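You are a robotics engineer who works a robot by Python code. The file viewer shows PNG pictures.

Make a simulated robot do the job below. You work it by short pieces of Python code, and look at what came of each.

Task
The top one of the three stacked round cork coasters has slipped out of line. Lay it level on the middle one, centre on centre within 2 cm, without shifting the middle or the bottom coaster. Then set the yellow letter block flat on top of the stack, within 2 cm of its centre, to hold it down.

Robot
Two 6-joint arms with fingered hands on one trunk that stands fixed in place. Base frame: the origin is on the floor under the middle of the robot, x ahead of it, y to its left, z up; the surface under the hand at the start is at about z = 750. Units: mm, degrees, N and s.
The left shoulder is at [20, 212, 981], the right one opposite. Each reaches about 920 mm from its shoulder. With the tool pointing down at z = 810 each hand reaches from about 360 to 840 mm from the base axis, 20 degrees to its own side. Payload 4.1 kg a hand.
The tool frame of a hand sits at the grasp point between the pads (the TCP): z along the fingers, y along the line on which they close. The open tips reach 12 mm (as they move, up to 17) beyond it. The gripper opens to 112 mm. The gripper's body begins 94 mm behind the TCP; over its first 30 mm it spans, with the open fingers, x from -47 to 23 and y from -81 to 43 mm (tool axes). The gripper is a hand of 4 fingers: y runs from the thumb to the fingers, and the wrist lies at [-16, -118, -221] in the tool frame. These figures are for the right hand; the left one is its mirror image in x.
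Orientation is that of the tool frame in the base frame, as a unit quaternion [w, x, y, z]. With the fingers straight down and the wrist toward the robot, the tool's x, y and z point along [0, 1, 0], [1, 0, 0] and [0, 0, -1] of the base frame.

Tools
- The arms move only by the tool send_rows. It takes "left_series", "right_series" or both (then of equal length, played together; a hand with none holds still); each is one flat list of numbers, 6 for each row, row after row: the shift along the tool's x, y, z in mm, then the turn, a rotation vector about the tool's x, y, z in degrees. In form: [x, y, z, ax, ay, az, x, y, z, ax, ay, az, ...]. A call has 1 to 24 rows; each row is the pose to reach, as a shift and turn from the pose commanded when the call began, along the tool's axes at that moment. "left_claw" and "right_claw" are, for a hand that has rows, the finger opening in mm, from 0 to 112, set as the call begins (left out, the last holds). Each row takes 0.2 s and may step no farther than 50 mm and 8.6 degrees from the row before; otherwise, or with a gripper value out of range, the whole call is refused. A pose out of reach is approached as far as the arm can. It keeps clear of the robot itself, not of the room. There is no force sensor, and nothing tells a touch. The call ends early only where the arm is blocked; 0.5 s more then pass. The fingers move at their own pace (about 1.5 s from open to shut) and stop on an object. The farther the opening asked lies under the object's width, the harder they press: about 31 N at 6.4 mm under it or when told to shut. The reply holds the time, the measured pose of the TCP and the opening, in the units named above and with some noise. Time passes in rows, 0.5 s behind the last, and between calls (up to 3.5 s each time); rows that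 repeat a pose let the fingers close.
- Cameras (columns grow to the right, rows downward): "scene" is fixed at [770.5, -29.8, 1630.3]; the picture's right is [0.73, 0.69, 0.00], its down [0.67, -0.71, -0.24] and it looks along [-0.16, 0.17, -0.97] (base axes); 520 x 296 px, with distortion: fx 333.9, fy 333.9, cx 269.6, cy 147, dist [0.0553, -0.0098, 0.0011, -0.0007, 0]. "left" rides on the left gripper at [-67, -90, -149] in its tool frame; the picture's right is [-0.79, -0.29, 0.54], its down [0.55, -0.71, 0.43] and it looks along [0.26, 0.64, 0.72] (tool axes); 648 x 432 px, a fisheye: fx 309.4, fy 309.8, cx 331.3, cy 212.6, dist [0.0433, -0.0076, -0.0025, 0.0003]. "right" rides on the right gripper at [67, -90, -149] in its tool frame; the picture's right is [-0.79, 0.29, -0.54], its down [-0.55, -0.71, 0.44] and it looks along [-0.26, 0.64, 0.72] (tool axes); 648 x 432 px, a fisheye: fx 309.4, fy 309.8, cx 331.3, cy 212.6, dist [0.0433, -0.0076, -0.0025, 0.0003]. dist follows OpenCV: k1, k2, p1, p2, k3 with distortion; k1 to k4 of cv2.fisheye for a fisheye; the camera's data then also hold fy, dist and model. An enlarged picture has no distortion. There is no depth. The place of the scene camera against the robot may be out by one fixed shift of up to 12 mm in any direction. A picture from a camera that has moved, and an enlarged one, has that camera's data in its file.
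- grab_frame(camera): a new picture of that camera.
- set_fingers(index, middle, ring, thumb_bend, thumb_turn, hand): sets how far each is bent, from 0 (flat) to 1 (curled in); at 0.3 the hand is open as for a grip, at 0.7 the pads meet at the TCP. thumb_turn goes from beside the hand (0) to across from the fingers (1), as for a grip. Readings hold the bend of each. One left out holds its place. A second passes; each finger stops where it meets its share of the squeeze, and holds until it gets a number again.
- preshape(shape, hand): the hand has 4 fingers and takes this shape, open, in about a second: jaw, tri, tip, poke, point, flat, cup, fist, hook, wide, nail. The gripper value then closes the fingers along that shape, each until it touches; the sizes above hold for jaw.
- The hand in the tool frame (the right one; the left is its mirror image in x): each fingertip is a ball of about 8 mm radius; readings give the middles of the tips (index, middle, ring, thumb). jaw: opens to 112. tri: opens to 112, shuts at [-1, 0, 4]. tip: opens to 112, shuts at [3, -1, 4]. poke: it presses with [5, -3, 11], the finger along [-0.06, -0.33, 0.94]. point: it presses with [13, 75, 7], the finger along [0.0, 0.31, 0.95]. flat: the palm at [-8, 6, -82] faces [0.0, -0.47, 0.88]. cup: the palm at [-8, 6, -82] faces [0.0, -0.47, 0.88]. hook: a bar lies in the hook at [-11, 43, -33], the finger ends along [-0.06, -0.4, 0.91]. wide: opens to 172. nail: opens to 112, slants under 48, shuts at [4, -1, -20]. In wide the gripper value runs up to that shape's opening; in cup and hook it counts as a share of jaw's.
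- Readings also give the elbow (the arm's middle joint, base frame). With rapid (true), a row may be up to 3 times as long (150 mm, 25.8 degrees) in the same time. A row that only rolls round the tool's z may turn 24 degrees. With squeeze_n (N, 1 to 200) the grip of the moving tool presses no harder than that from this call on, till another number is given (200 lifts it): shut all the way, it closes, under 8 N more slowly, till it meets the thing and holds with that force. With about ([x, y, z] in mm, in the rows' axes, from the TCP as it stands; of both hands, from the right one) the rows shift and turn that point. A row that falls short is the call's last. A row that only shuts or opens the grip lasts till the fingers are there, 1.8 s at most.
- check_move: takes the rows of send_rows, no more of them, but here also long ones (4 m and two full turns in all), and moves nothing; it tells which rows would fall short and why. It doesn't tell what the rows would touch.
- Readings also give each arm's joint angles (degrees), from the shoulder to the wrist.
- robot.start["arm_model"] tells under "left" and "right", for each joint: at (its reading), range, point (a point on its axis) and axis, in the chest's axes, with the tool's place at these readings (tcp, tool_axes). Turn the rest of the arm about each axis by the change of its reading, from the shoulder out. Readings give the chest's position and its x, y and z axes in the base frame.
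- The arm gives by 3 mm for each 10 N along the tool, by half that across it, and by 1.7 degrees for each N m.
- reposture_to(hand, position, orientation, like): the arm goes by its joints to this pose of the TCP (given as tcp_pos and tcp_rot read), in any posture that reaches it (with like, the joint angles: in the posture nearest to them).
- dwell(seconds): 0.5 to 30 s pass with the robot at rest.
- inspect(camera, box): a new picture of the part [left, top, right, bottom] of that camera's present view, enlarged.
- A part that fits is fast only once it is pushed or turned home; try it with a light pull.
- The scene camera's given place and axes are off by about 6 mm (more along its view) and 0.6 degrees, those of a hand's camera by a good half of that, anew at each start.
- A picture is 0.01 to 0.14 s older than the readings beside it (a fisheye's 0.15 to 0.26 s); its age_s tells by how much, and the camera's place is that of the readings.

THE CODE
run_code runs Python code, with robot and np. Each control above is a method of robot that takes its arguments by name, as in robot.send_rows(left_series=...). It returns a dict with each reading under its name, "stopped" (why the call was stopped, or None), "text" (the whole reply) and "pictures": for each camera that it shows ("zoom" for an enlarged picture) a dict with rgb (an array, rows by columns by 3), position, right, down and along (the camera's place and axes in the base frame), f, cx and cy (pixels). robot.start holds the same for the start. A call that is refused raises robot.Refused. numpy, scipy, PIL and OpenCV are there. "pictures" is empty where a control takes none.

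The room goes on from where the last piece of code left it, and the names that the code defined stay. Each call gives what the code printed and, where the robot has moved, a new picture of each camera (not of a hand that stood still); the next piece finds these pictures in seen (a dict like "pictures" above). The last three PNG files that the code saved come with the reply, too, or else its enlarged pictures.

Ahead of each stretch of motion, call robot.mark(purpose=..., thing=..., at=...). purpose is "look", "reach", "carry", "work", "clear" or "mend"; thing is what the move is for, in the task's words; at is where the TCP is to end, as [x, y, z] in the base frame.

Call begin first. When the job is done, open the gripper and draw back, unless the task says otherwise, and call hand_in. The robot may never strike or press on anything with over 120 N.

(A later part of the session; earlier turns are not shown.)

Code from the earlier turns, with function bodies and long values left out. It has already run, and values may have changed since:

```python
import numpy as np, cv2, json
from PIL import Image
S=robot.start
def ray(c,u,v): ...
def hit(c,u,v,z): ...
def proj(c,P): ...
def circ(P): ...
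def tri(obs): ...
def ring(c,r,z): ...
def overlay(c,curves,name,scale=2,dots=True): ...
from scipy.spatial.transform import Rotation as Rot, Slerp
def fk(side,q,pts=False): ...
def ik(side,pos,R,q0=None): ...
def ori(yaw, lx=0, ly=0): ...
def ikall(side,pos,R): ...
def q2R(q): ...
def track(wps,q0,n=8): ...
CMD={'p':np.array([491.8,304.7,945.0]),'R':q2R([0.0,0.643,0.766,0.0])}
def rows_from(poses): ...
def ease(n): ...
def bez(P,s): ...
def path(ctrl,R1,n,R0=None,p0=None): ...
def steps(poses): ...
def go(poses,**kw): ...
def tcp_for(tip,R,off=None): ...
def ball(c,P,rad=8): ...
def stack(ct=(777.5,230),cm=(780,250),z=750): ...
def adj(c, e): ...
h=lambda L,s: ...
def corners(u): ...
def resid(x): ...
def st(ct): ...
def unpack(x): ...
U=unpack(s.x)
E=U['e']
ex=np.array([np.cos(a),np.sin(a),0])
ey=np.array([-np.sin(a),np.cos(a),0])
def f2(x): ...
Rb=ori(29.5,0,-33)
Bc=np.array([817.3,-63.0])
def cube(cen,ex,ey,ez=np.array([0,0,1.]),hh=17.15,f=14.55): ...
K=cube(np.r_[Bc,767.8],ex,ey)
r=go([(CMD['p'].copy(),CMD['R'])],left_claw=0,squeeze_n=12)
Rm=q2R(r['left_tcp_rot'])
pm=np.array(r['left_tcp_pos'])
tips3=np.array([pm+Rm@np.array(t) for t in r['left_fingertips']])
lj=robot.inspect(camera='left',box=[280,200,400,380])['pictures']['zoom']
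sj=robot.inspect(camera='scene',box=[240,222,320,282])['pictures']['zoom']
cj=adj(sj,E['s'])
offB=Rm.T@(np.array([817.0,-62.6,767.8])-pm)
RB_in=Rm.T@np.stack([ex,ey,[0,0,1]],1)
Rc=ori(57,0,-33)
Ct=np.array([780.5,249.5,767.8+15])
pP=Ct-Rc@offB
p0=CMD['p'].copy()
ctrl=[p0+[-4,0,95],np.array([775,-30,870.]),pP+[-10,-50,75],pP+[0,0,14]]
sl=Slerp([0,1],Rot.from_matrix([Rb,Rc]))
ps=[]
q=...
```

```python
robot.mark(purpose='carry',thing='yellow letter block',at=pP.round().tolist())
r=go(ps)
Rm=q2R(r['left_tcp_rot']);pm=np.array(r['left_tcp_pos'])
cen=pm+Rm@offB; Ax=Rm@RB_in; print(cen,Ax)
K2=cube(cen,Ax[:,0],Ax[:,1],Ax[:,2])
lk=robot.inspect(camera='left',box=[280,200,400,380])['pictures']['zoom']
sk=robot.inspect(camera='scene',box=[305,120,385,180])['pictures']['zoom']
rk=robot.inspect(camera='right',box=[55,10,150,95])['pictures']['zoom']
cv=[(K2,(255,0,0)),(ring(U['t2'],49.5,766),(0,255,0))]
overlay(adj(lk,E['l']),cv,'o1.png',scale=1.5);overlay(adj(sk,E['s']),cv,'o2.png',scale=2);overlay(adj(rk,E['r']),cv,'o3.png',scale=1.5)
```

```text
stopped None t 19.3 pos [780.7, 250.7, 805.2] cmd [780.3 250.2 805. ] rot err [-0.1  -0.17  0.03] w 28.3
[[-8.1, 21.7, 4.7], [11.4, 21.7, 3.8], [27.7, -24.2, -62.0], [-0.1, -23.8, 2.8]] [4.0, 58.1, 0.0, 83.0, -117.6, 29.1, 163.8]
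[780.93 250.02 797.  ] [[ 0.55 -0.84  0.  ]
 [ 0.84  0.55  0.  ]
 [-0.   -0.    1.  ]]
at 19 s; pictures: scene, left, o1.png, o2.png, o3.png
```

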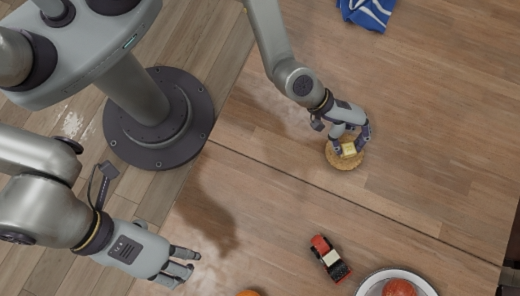

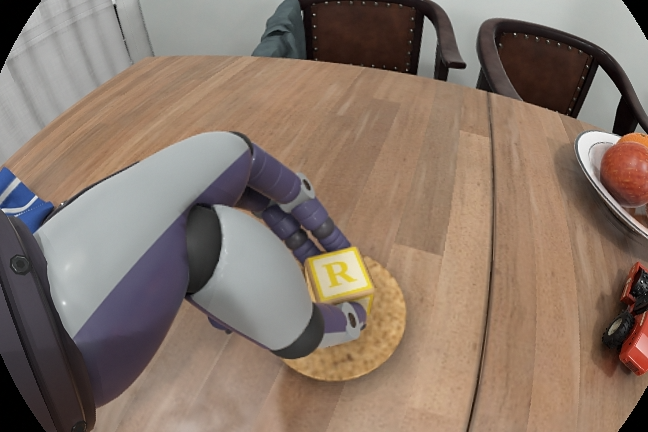

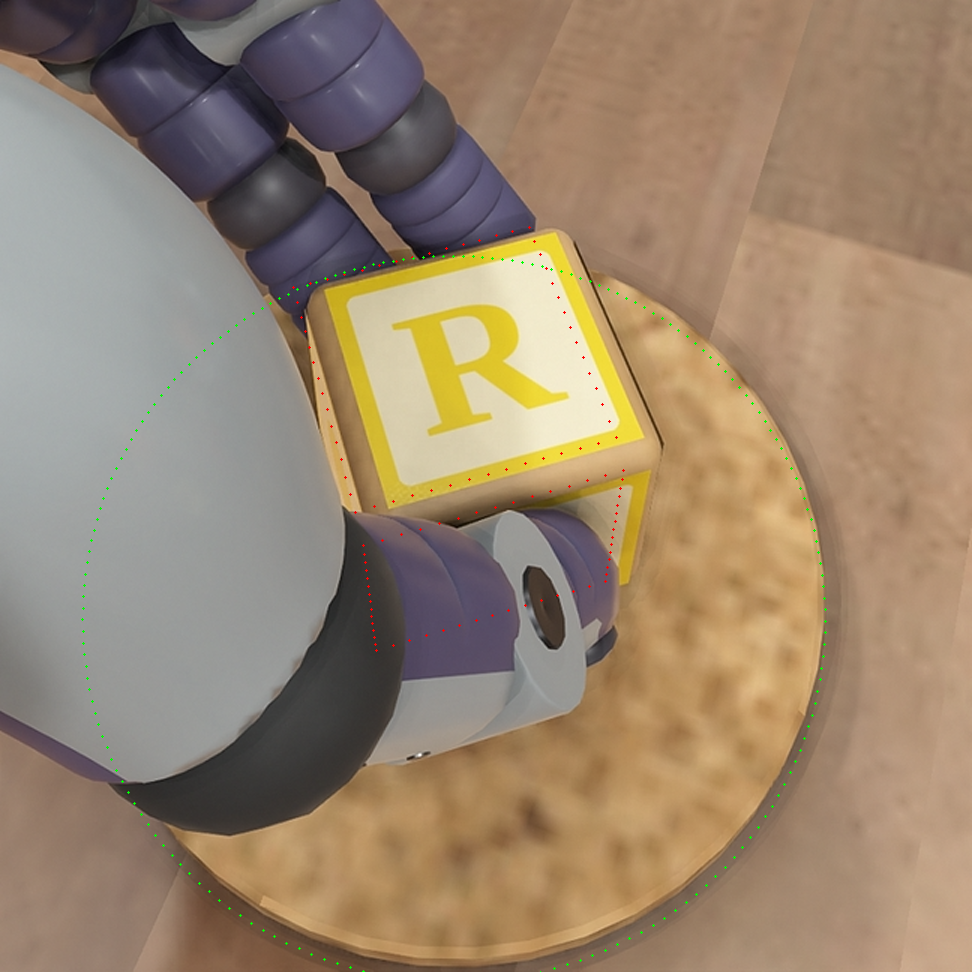

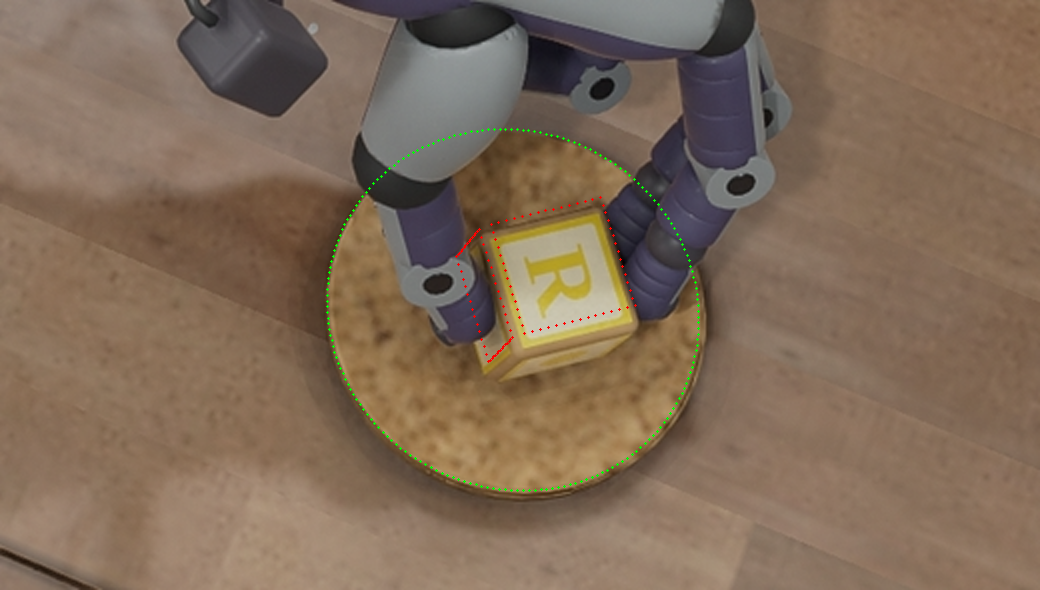

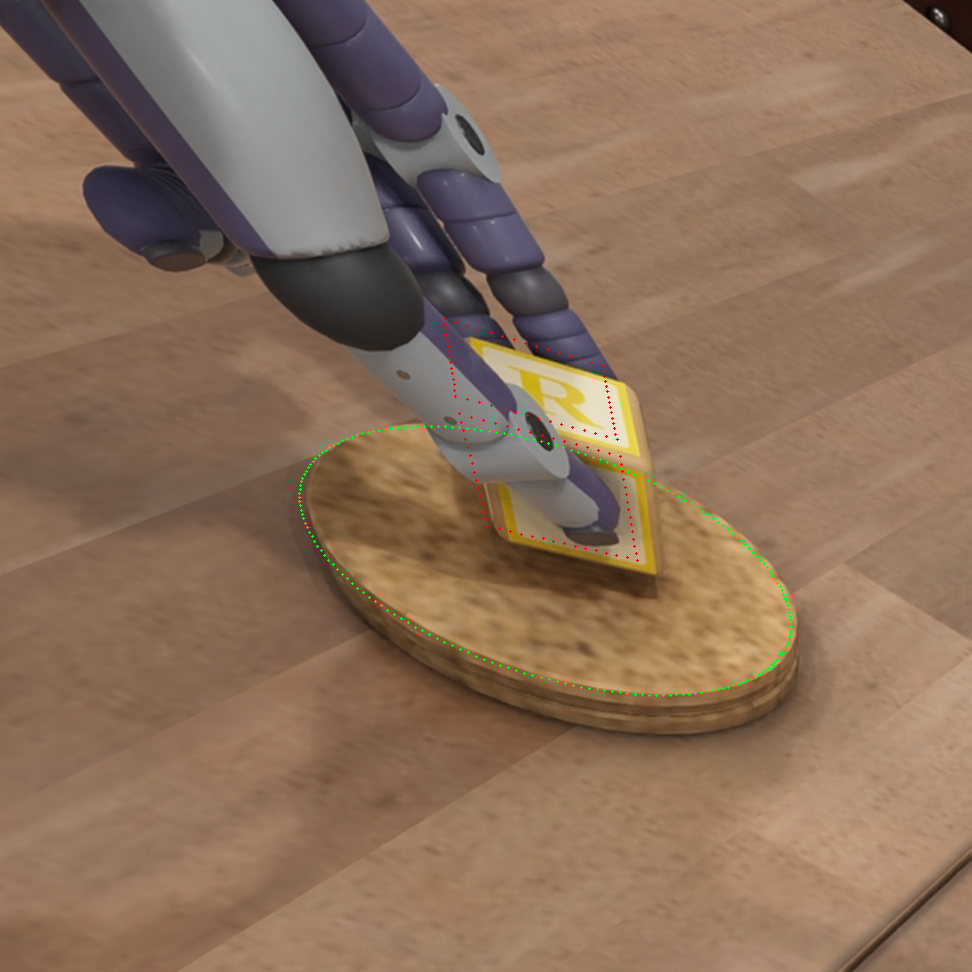

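```python
def tcp_from_cam(c):
    c0=S['pictures']['left'];R0=q2R(S['left_tcp_rot']);p0=np.array(S['left_tcp_pos'])
    A0=np.stack([c0['right'],c0['down'],c0['along']],1);A=np.stack([c['right'],c['down'],c['along']],1)
    R=A@np.linalg.inv(A0)@R0
    return c['position']-R@(R0.T@(c0['position']-p0)),R
print(tcp_from_cam(lj)[0],tcp_from_cam(lk)[0],tcp_from_cam(seen['left'])[0],pm)
ob=[(adj(lk,E['l']),h([(324,290),(556,233),(644,436),(389,507)],1.5)),(adj(sk,E['s']),h([(601,209),(631,320),(523,346),(495,236)],2))]
Pc=np.array([tri([(c,*p[i]) for c,p in ob])[0] for i in range(4)]);print(Pc,Pc.mean(0))
print('scene only',np.mean([hit(ob[1][0],*p,814) for p in ob[1][1]],0),'left only',np.mean([hit(ob[0][0],*p,814) for p in ob[0][1]],0))
print(r['left_fingertips'])
```

```text
[814.32 -60.36 777.  ] [780.13 248.85 803.86] [780.13 248.85 803.86] [780.7 250.7 805.2]
[[778.94 267.71 813.65]
 [802.76 251.12 813.63]
 [787.16 227.38 814.12]
 [763.66 243.97 813.68]] [783.13 247.55 813.77]
scene only [783.09 247.48 814.  ] left only [783.06 247.42 814.  ]
[[-8.1, 21.7, 4.7], [11.4, 21.7, 3.8], [27.7, -24.2, -62.0], [-0.1, -23.8, 2.8]]
at 19 s; pictures: none, as the robot has not moved
```

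```python
pP=CMD['p']+[-2.6,2.0,-14.4]
robot.mark(purpose='carry',thing='yellow letter block',at=pP.round().tolist())
ps=path([pP+[0,0,7],pP+[0,0,2],pP],Rc,5); print(steps(ps))
r=go(ps)
lk=robot.inspect(camera='left',box=[280,200,400,380])['pictures']['zoom']
sk=robot.inspect(camera='scene',box=[305,120,385,180])['pictures']['zoom']
rk=robot.inspect(camera='right',box=[75,28,130,78])['pictures']['zoom']
K3=cube(np.array([780.5,249.5,783]),Ax[:,0],Ax[:,1],Ax[:,2])
cv=[(K3,(255,0,0)),(ring(U['t2'],49.5,766),(0,255,0))]
overlay(adj(lk,E['l']),cv,'o1.png',scale=1.5);overlay(adj(sk,E['s']),cv,'o2.png',scale=2);overlay(adj(rk,E['r']),[],'o3.png',scale=1.5)
```

```text
([3, 4, 4, 2, 1], [0.0, 0.0, 0.0, 0.0, 0.0])
stopped None t 20.6 pos [777.9, 252.4, 793.7] cmd [777.7 252.2 790.6] rot err [-0.03 -0.2   0.16] w 28.3
[[-8.0, 20.9, 4.7], [11.4, 21.7, 3.8], [27.7, -24.2, -62.0], [-0.1, -23.8, 2.8]] [4.9, 58.8, 0.0, 83.5, -121.2, 29.3, 166.9]
at 21 s; pictures: scene, left, o1.png, o2.png, o3.png
```

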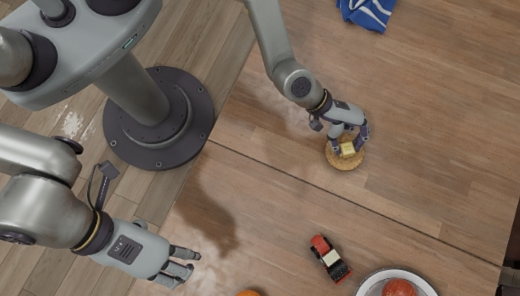

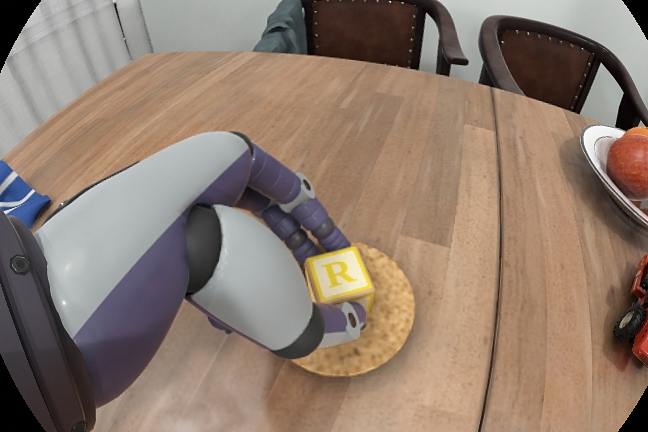

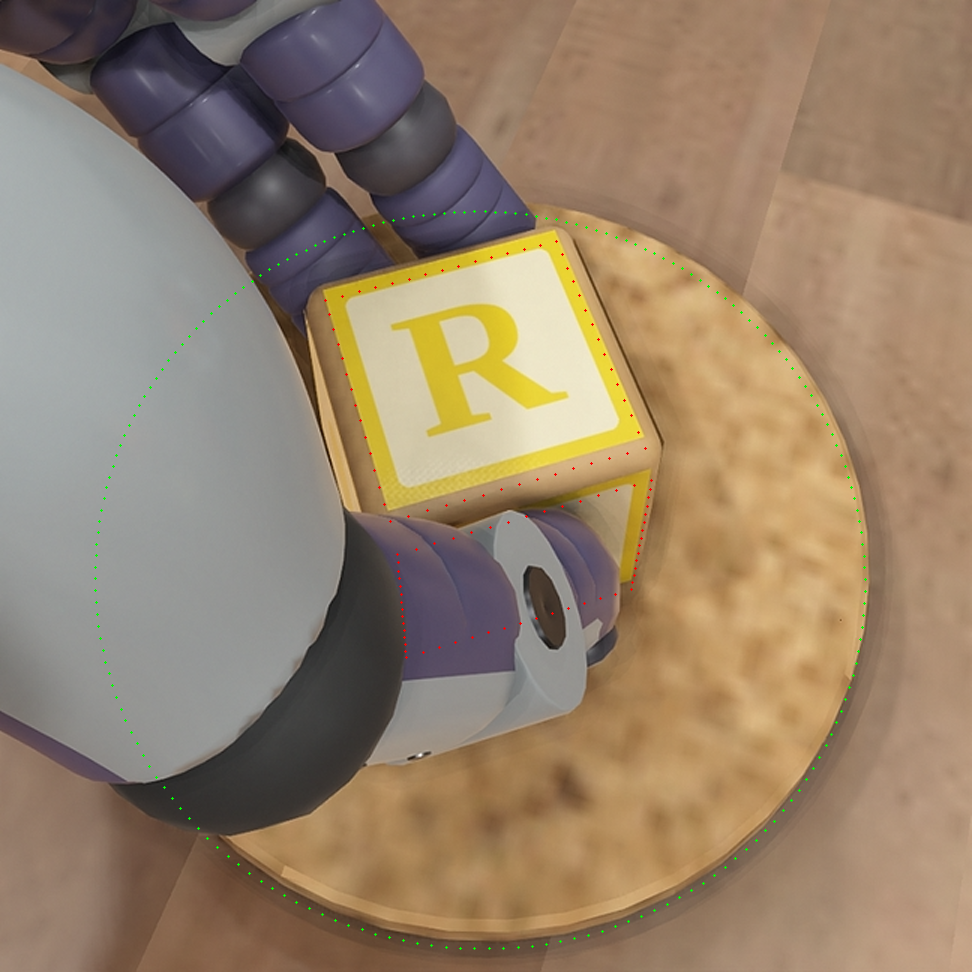

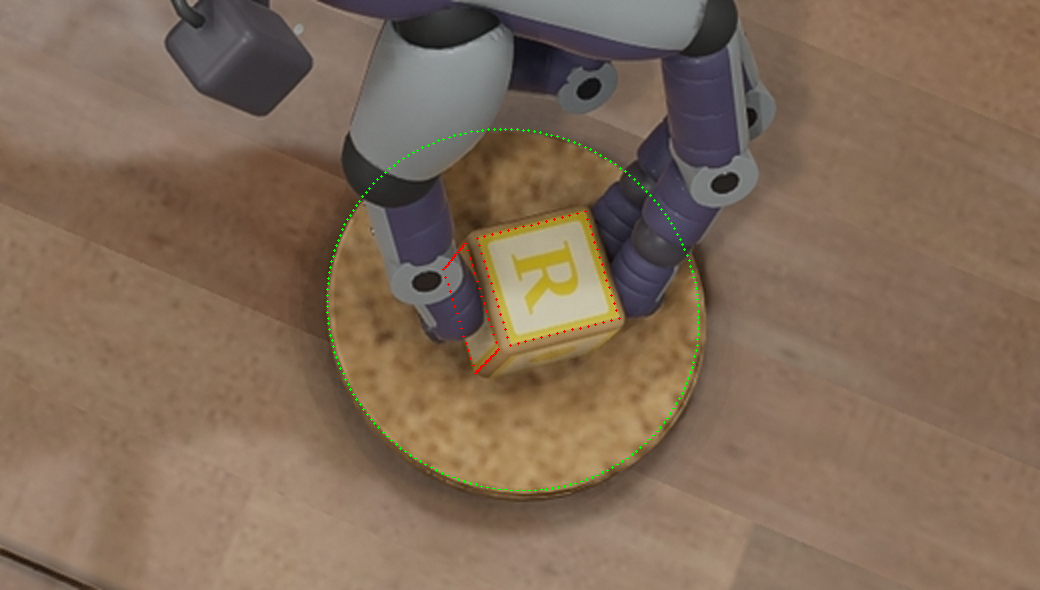

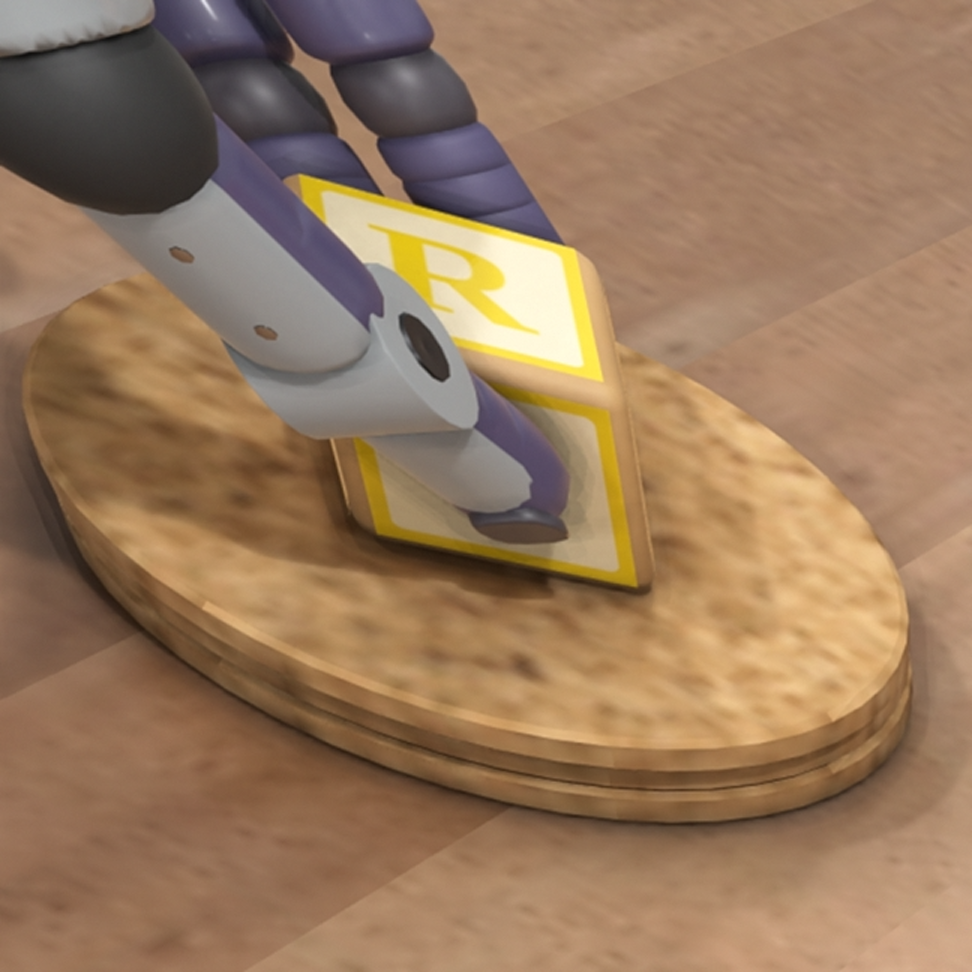

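```python
pE=np.array([690,270,905.])
robot.mark(purpose='clear',thing='yellow letter block',at=pE.tolist())
p0=CMD['p'].copy()
Re=ori(52,0,-22)
sl=Slerp([0,1],Rot.from_matrix([Rc,Re]))
ps=[(bez([p0,p0+[-8,5,70],p0+[-35,15,105],pE],s_),sl(s_**2).as_matrix()) for s_ in ease(8)]
print(steps(ps)); print(robot.check_move(left_series=rows_from(ps))['text'])
r=go([(p0,Rc)],left_claw=66)
if r['left_width']>55:
    r=go(ps,left_claw=100)
sz=robot.inspect(camera='scene',box=[305,125,380,185])['pictures']['zoom']
rz=robot.inspect(camera='right',box=[55,20,150,95])['pictures']['zoom']
```

```text
([17, 22, 24, 23, 21, 20, 17, 13], [0.1, 0.4, 0.9, 1.6, 2.2, 2.5, 2.5, 1.9])
every row is in reach
left fingertips at the last pose, as now bent (base frame): [[710.0, 281.0, 904.0], [696.0, 292.0, 897.0], [637.0, 282.0, 953.0], [676.0, 251.0, 902.0]]
stopped None t 22.2 pos [778.2, 252.1, 791.6] cmd [777.7 252.2 790.6] rot err [-0.14 -0.05 -0.12] w 66.2
[[-10.3, 40.7, 4.6], [11.3, 40.5, 4.1], [27.4, -21.3, -46.3], [0.0, -42.6, 3.8]] [5.0, 59.0, 0.0, 83.4, -121.1, 29.3, 166.8]
stopped None t 24.4 pos [690.1, 269.3, 904.1] cmd [690. 270. 905.] rot err [-0.02 -0.07  0.06] w 100.5
[[-11.9, 56.9, 5.1], [11.2, 57.5, 4.4], [27.4, -21.3, -46.3], [-0.6, -58.9, 4.5]] [-1.5, 38.4, 0.0, 100.0, -95.1, 33.0, 135.9]
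at 24 s; pictures: scene, left, 070_zoom.png, 071_zoom.png
```

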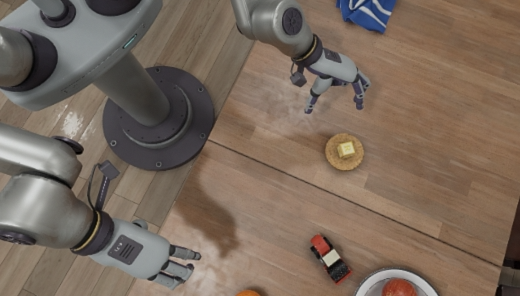

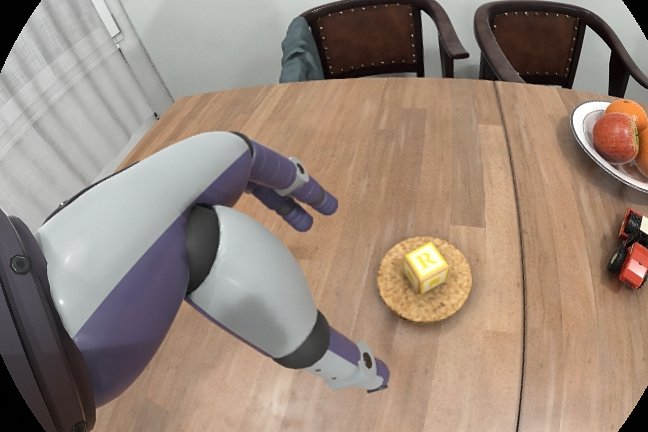

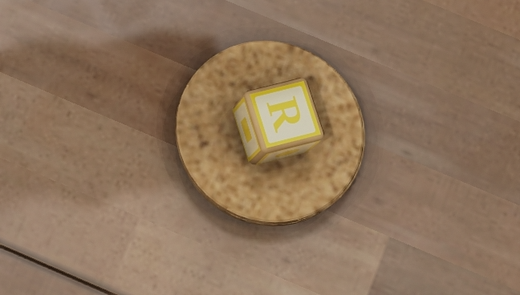

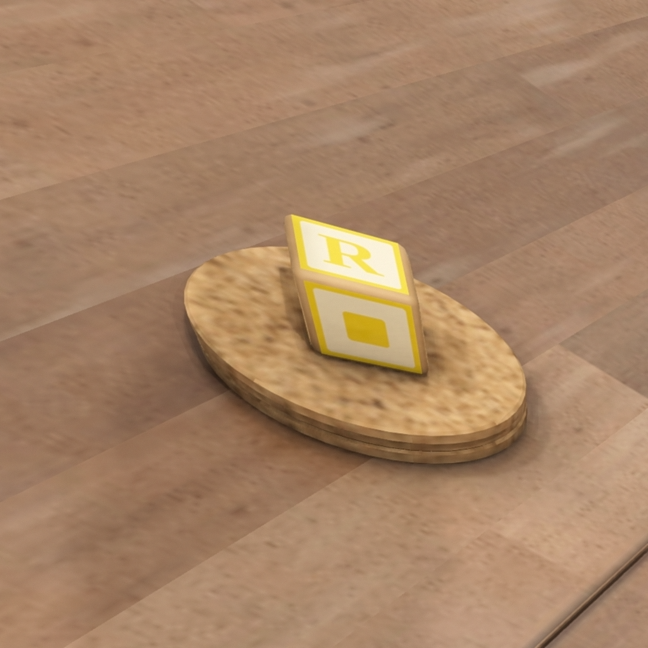

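```python
cs_=adj(sz,E['s']);cr_=adj(rz,E['r'])
tp=[hit(cs_,u,v,766) for u,v in [(176,128),(268,41),(362,130),(270,222),(203,67),(335,67),(335,196),(203,195)]]
ct,rr,sd_=circ(tp);print('top coaster',ct,rr,sd_,'from middle',np.linalg.norm(ct-U['m']))
Pc=np.array([tri([(cs_,*a),(cr_,*b)])[0] for a,b in zip([(304,79),(320,134),(267,147),(252,93)],[(290,214),(398,243),(409,294),(301,266)])]);print(Pc,Pc.mean(0),'from top',np.linalg.norm(Pc.mean(0)[:2]-ct))
overlay(cr_,[(ring(U['m'],49.5,761),(0,255,0)),(ring(U['m'],49.5,751),(255,255,255))],'o1.png',scale=2)
n=robot.grab_frame(camera='scene')['pictures']['scene']['rgb'];o=S['pictures']['scene']['rgb']
df=np.abs(n.astype(int)-o).max(2).clip(0,80)*3
Image.fromarray(cv2.resize(np.vstack([n,np.repeat(df[...,None],3,2).astype(np.uint8)]),None,fx=2,fy=2)).save('o2.png')
n=robot.grab_frame(camera='right')['pictures']['right']['rgb'];o=S['pictures']['right']['rgb']
df=np.abs(n.astype(int)-o).max(2).clip(0,80)*3
Image.fromarray(np.vstack([n,np.repeat(df[...,None],3,2).astype(np.uint8)])).save('o3.png')
```

```text
top coaster [780.11 248.32] 49.69779735769876 0.8571077252299087 from middle 2.254448239812494
[[776.04 269.81 800.61]
 [800.37 252.7  801.61]
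 [785.03 229.06 801.13]
 [761.22 245.75 800.78]] [780.66 249.33 801.03] from top 1.1558317853310156
at 24 s; pictures: o1.png, o2.png, o3.png
```

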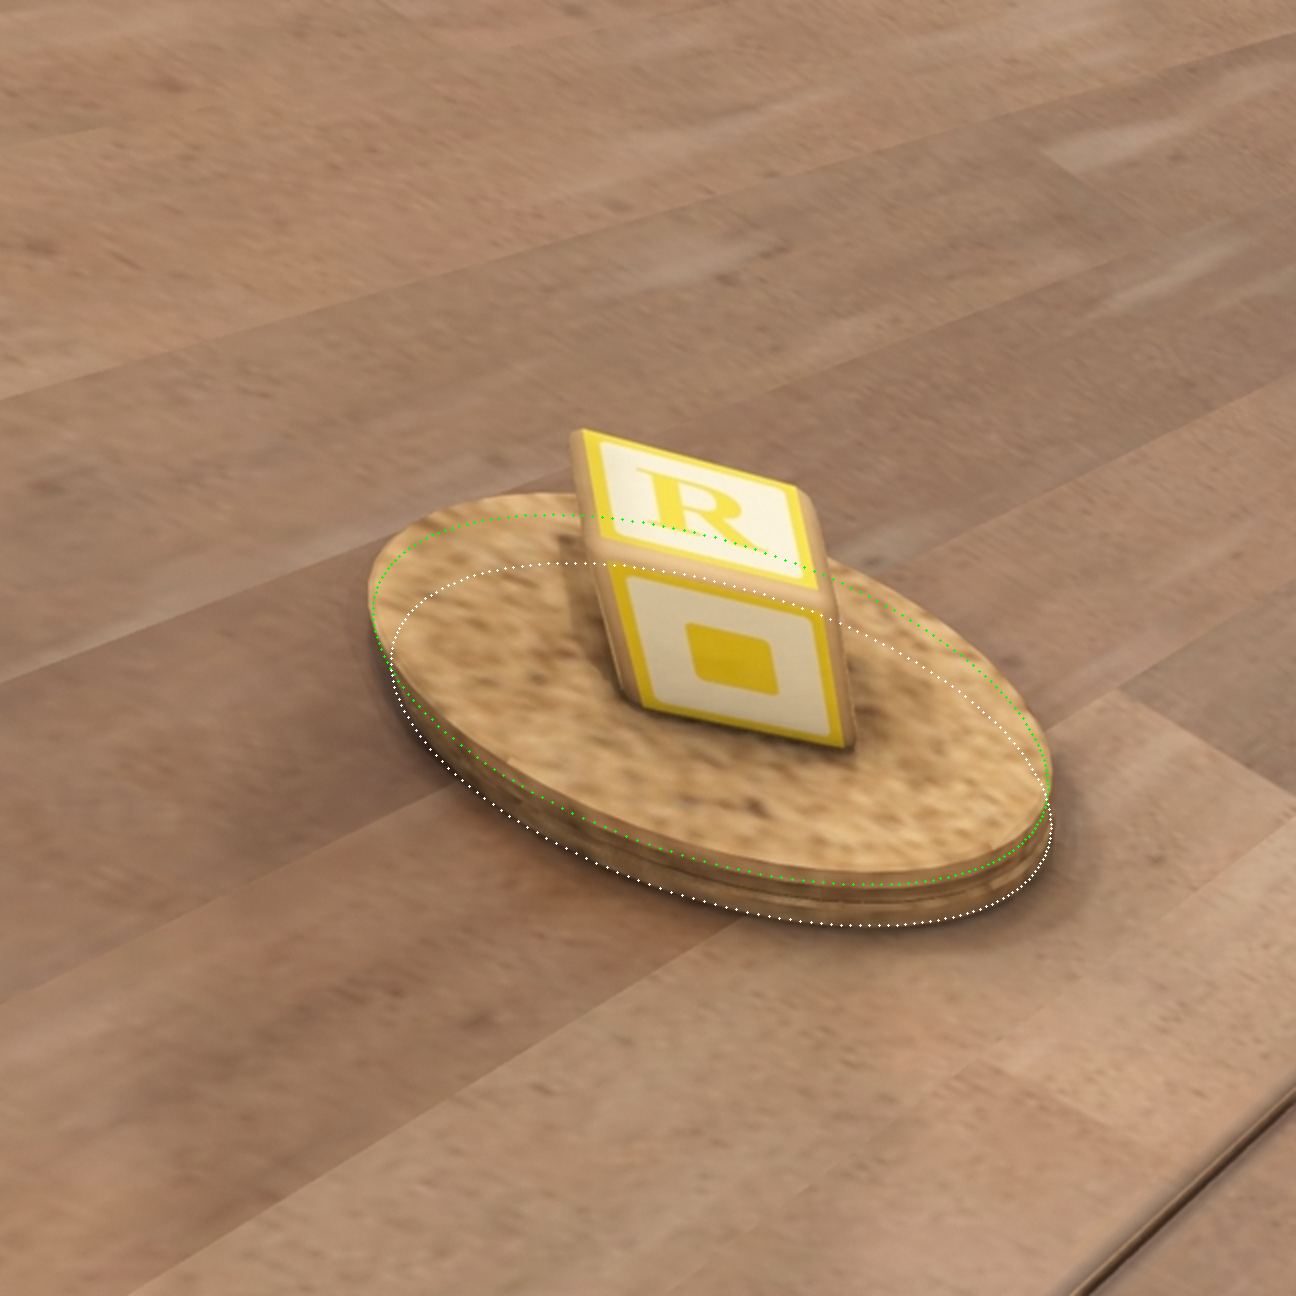

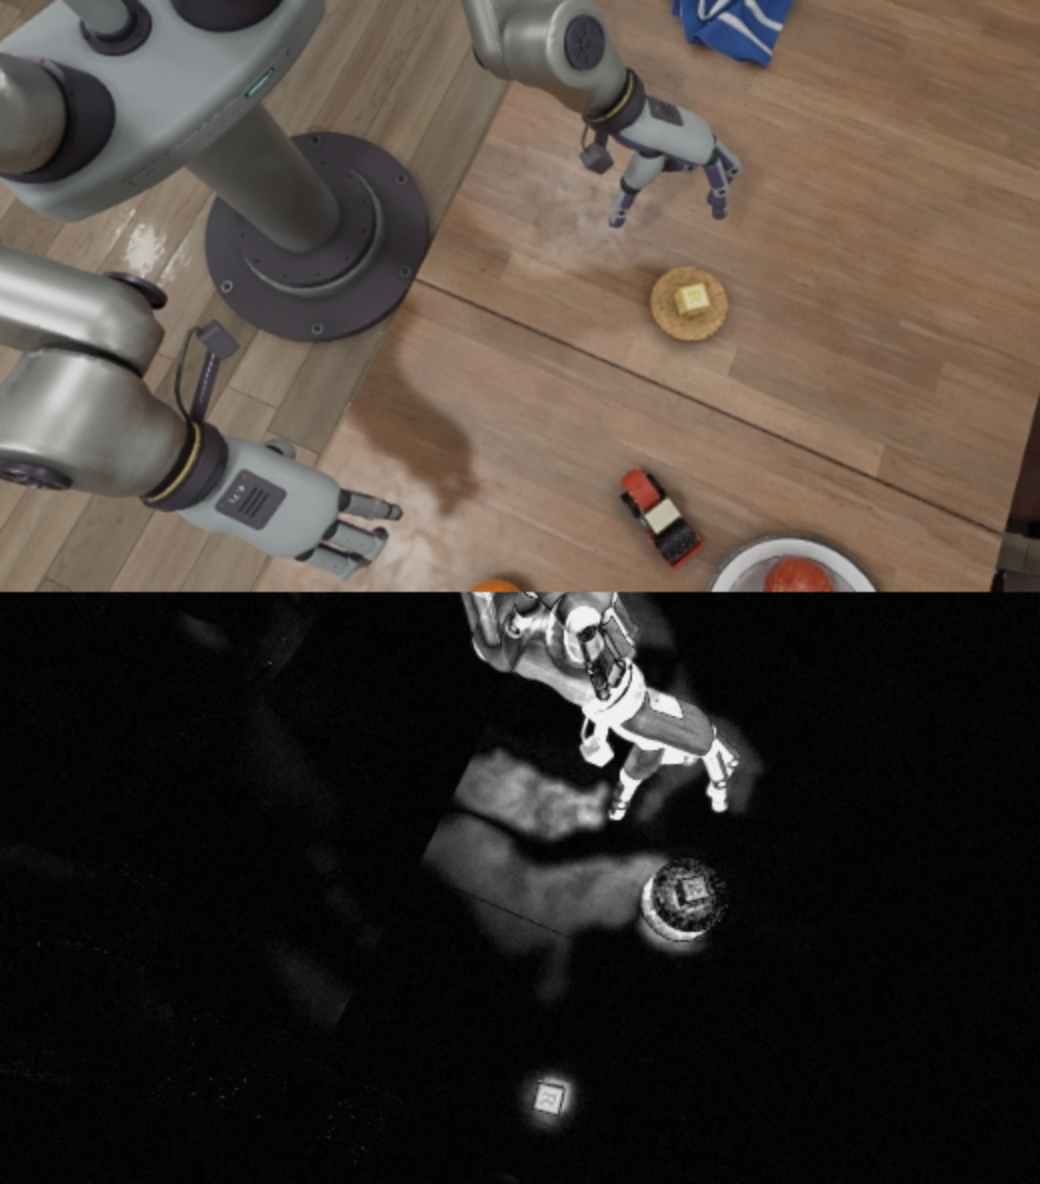

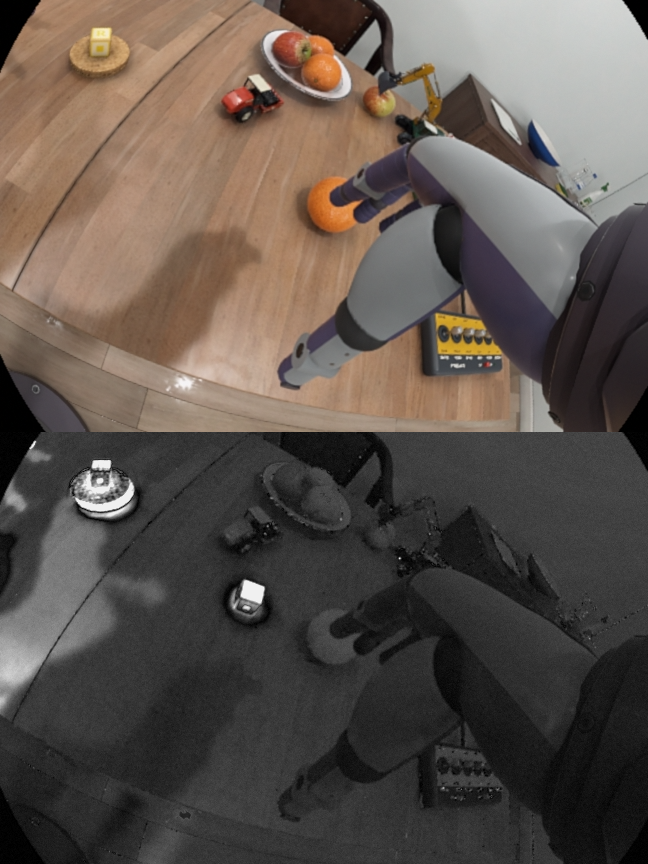

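Request:
hand_in()

```text
Handed in.
```

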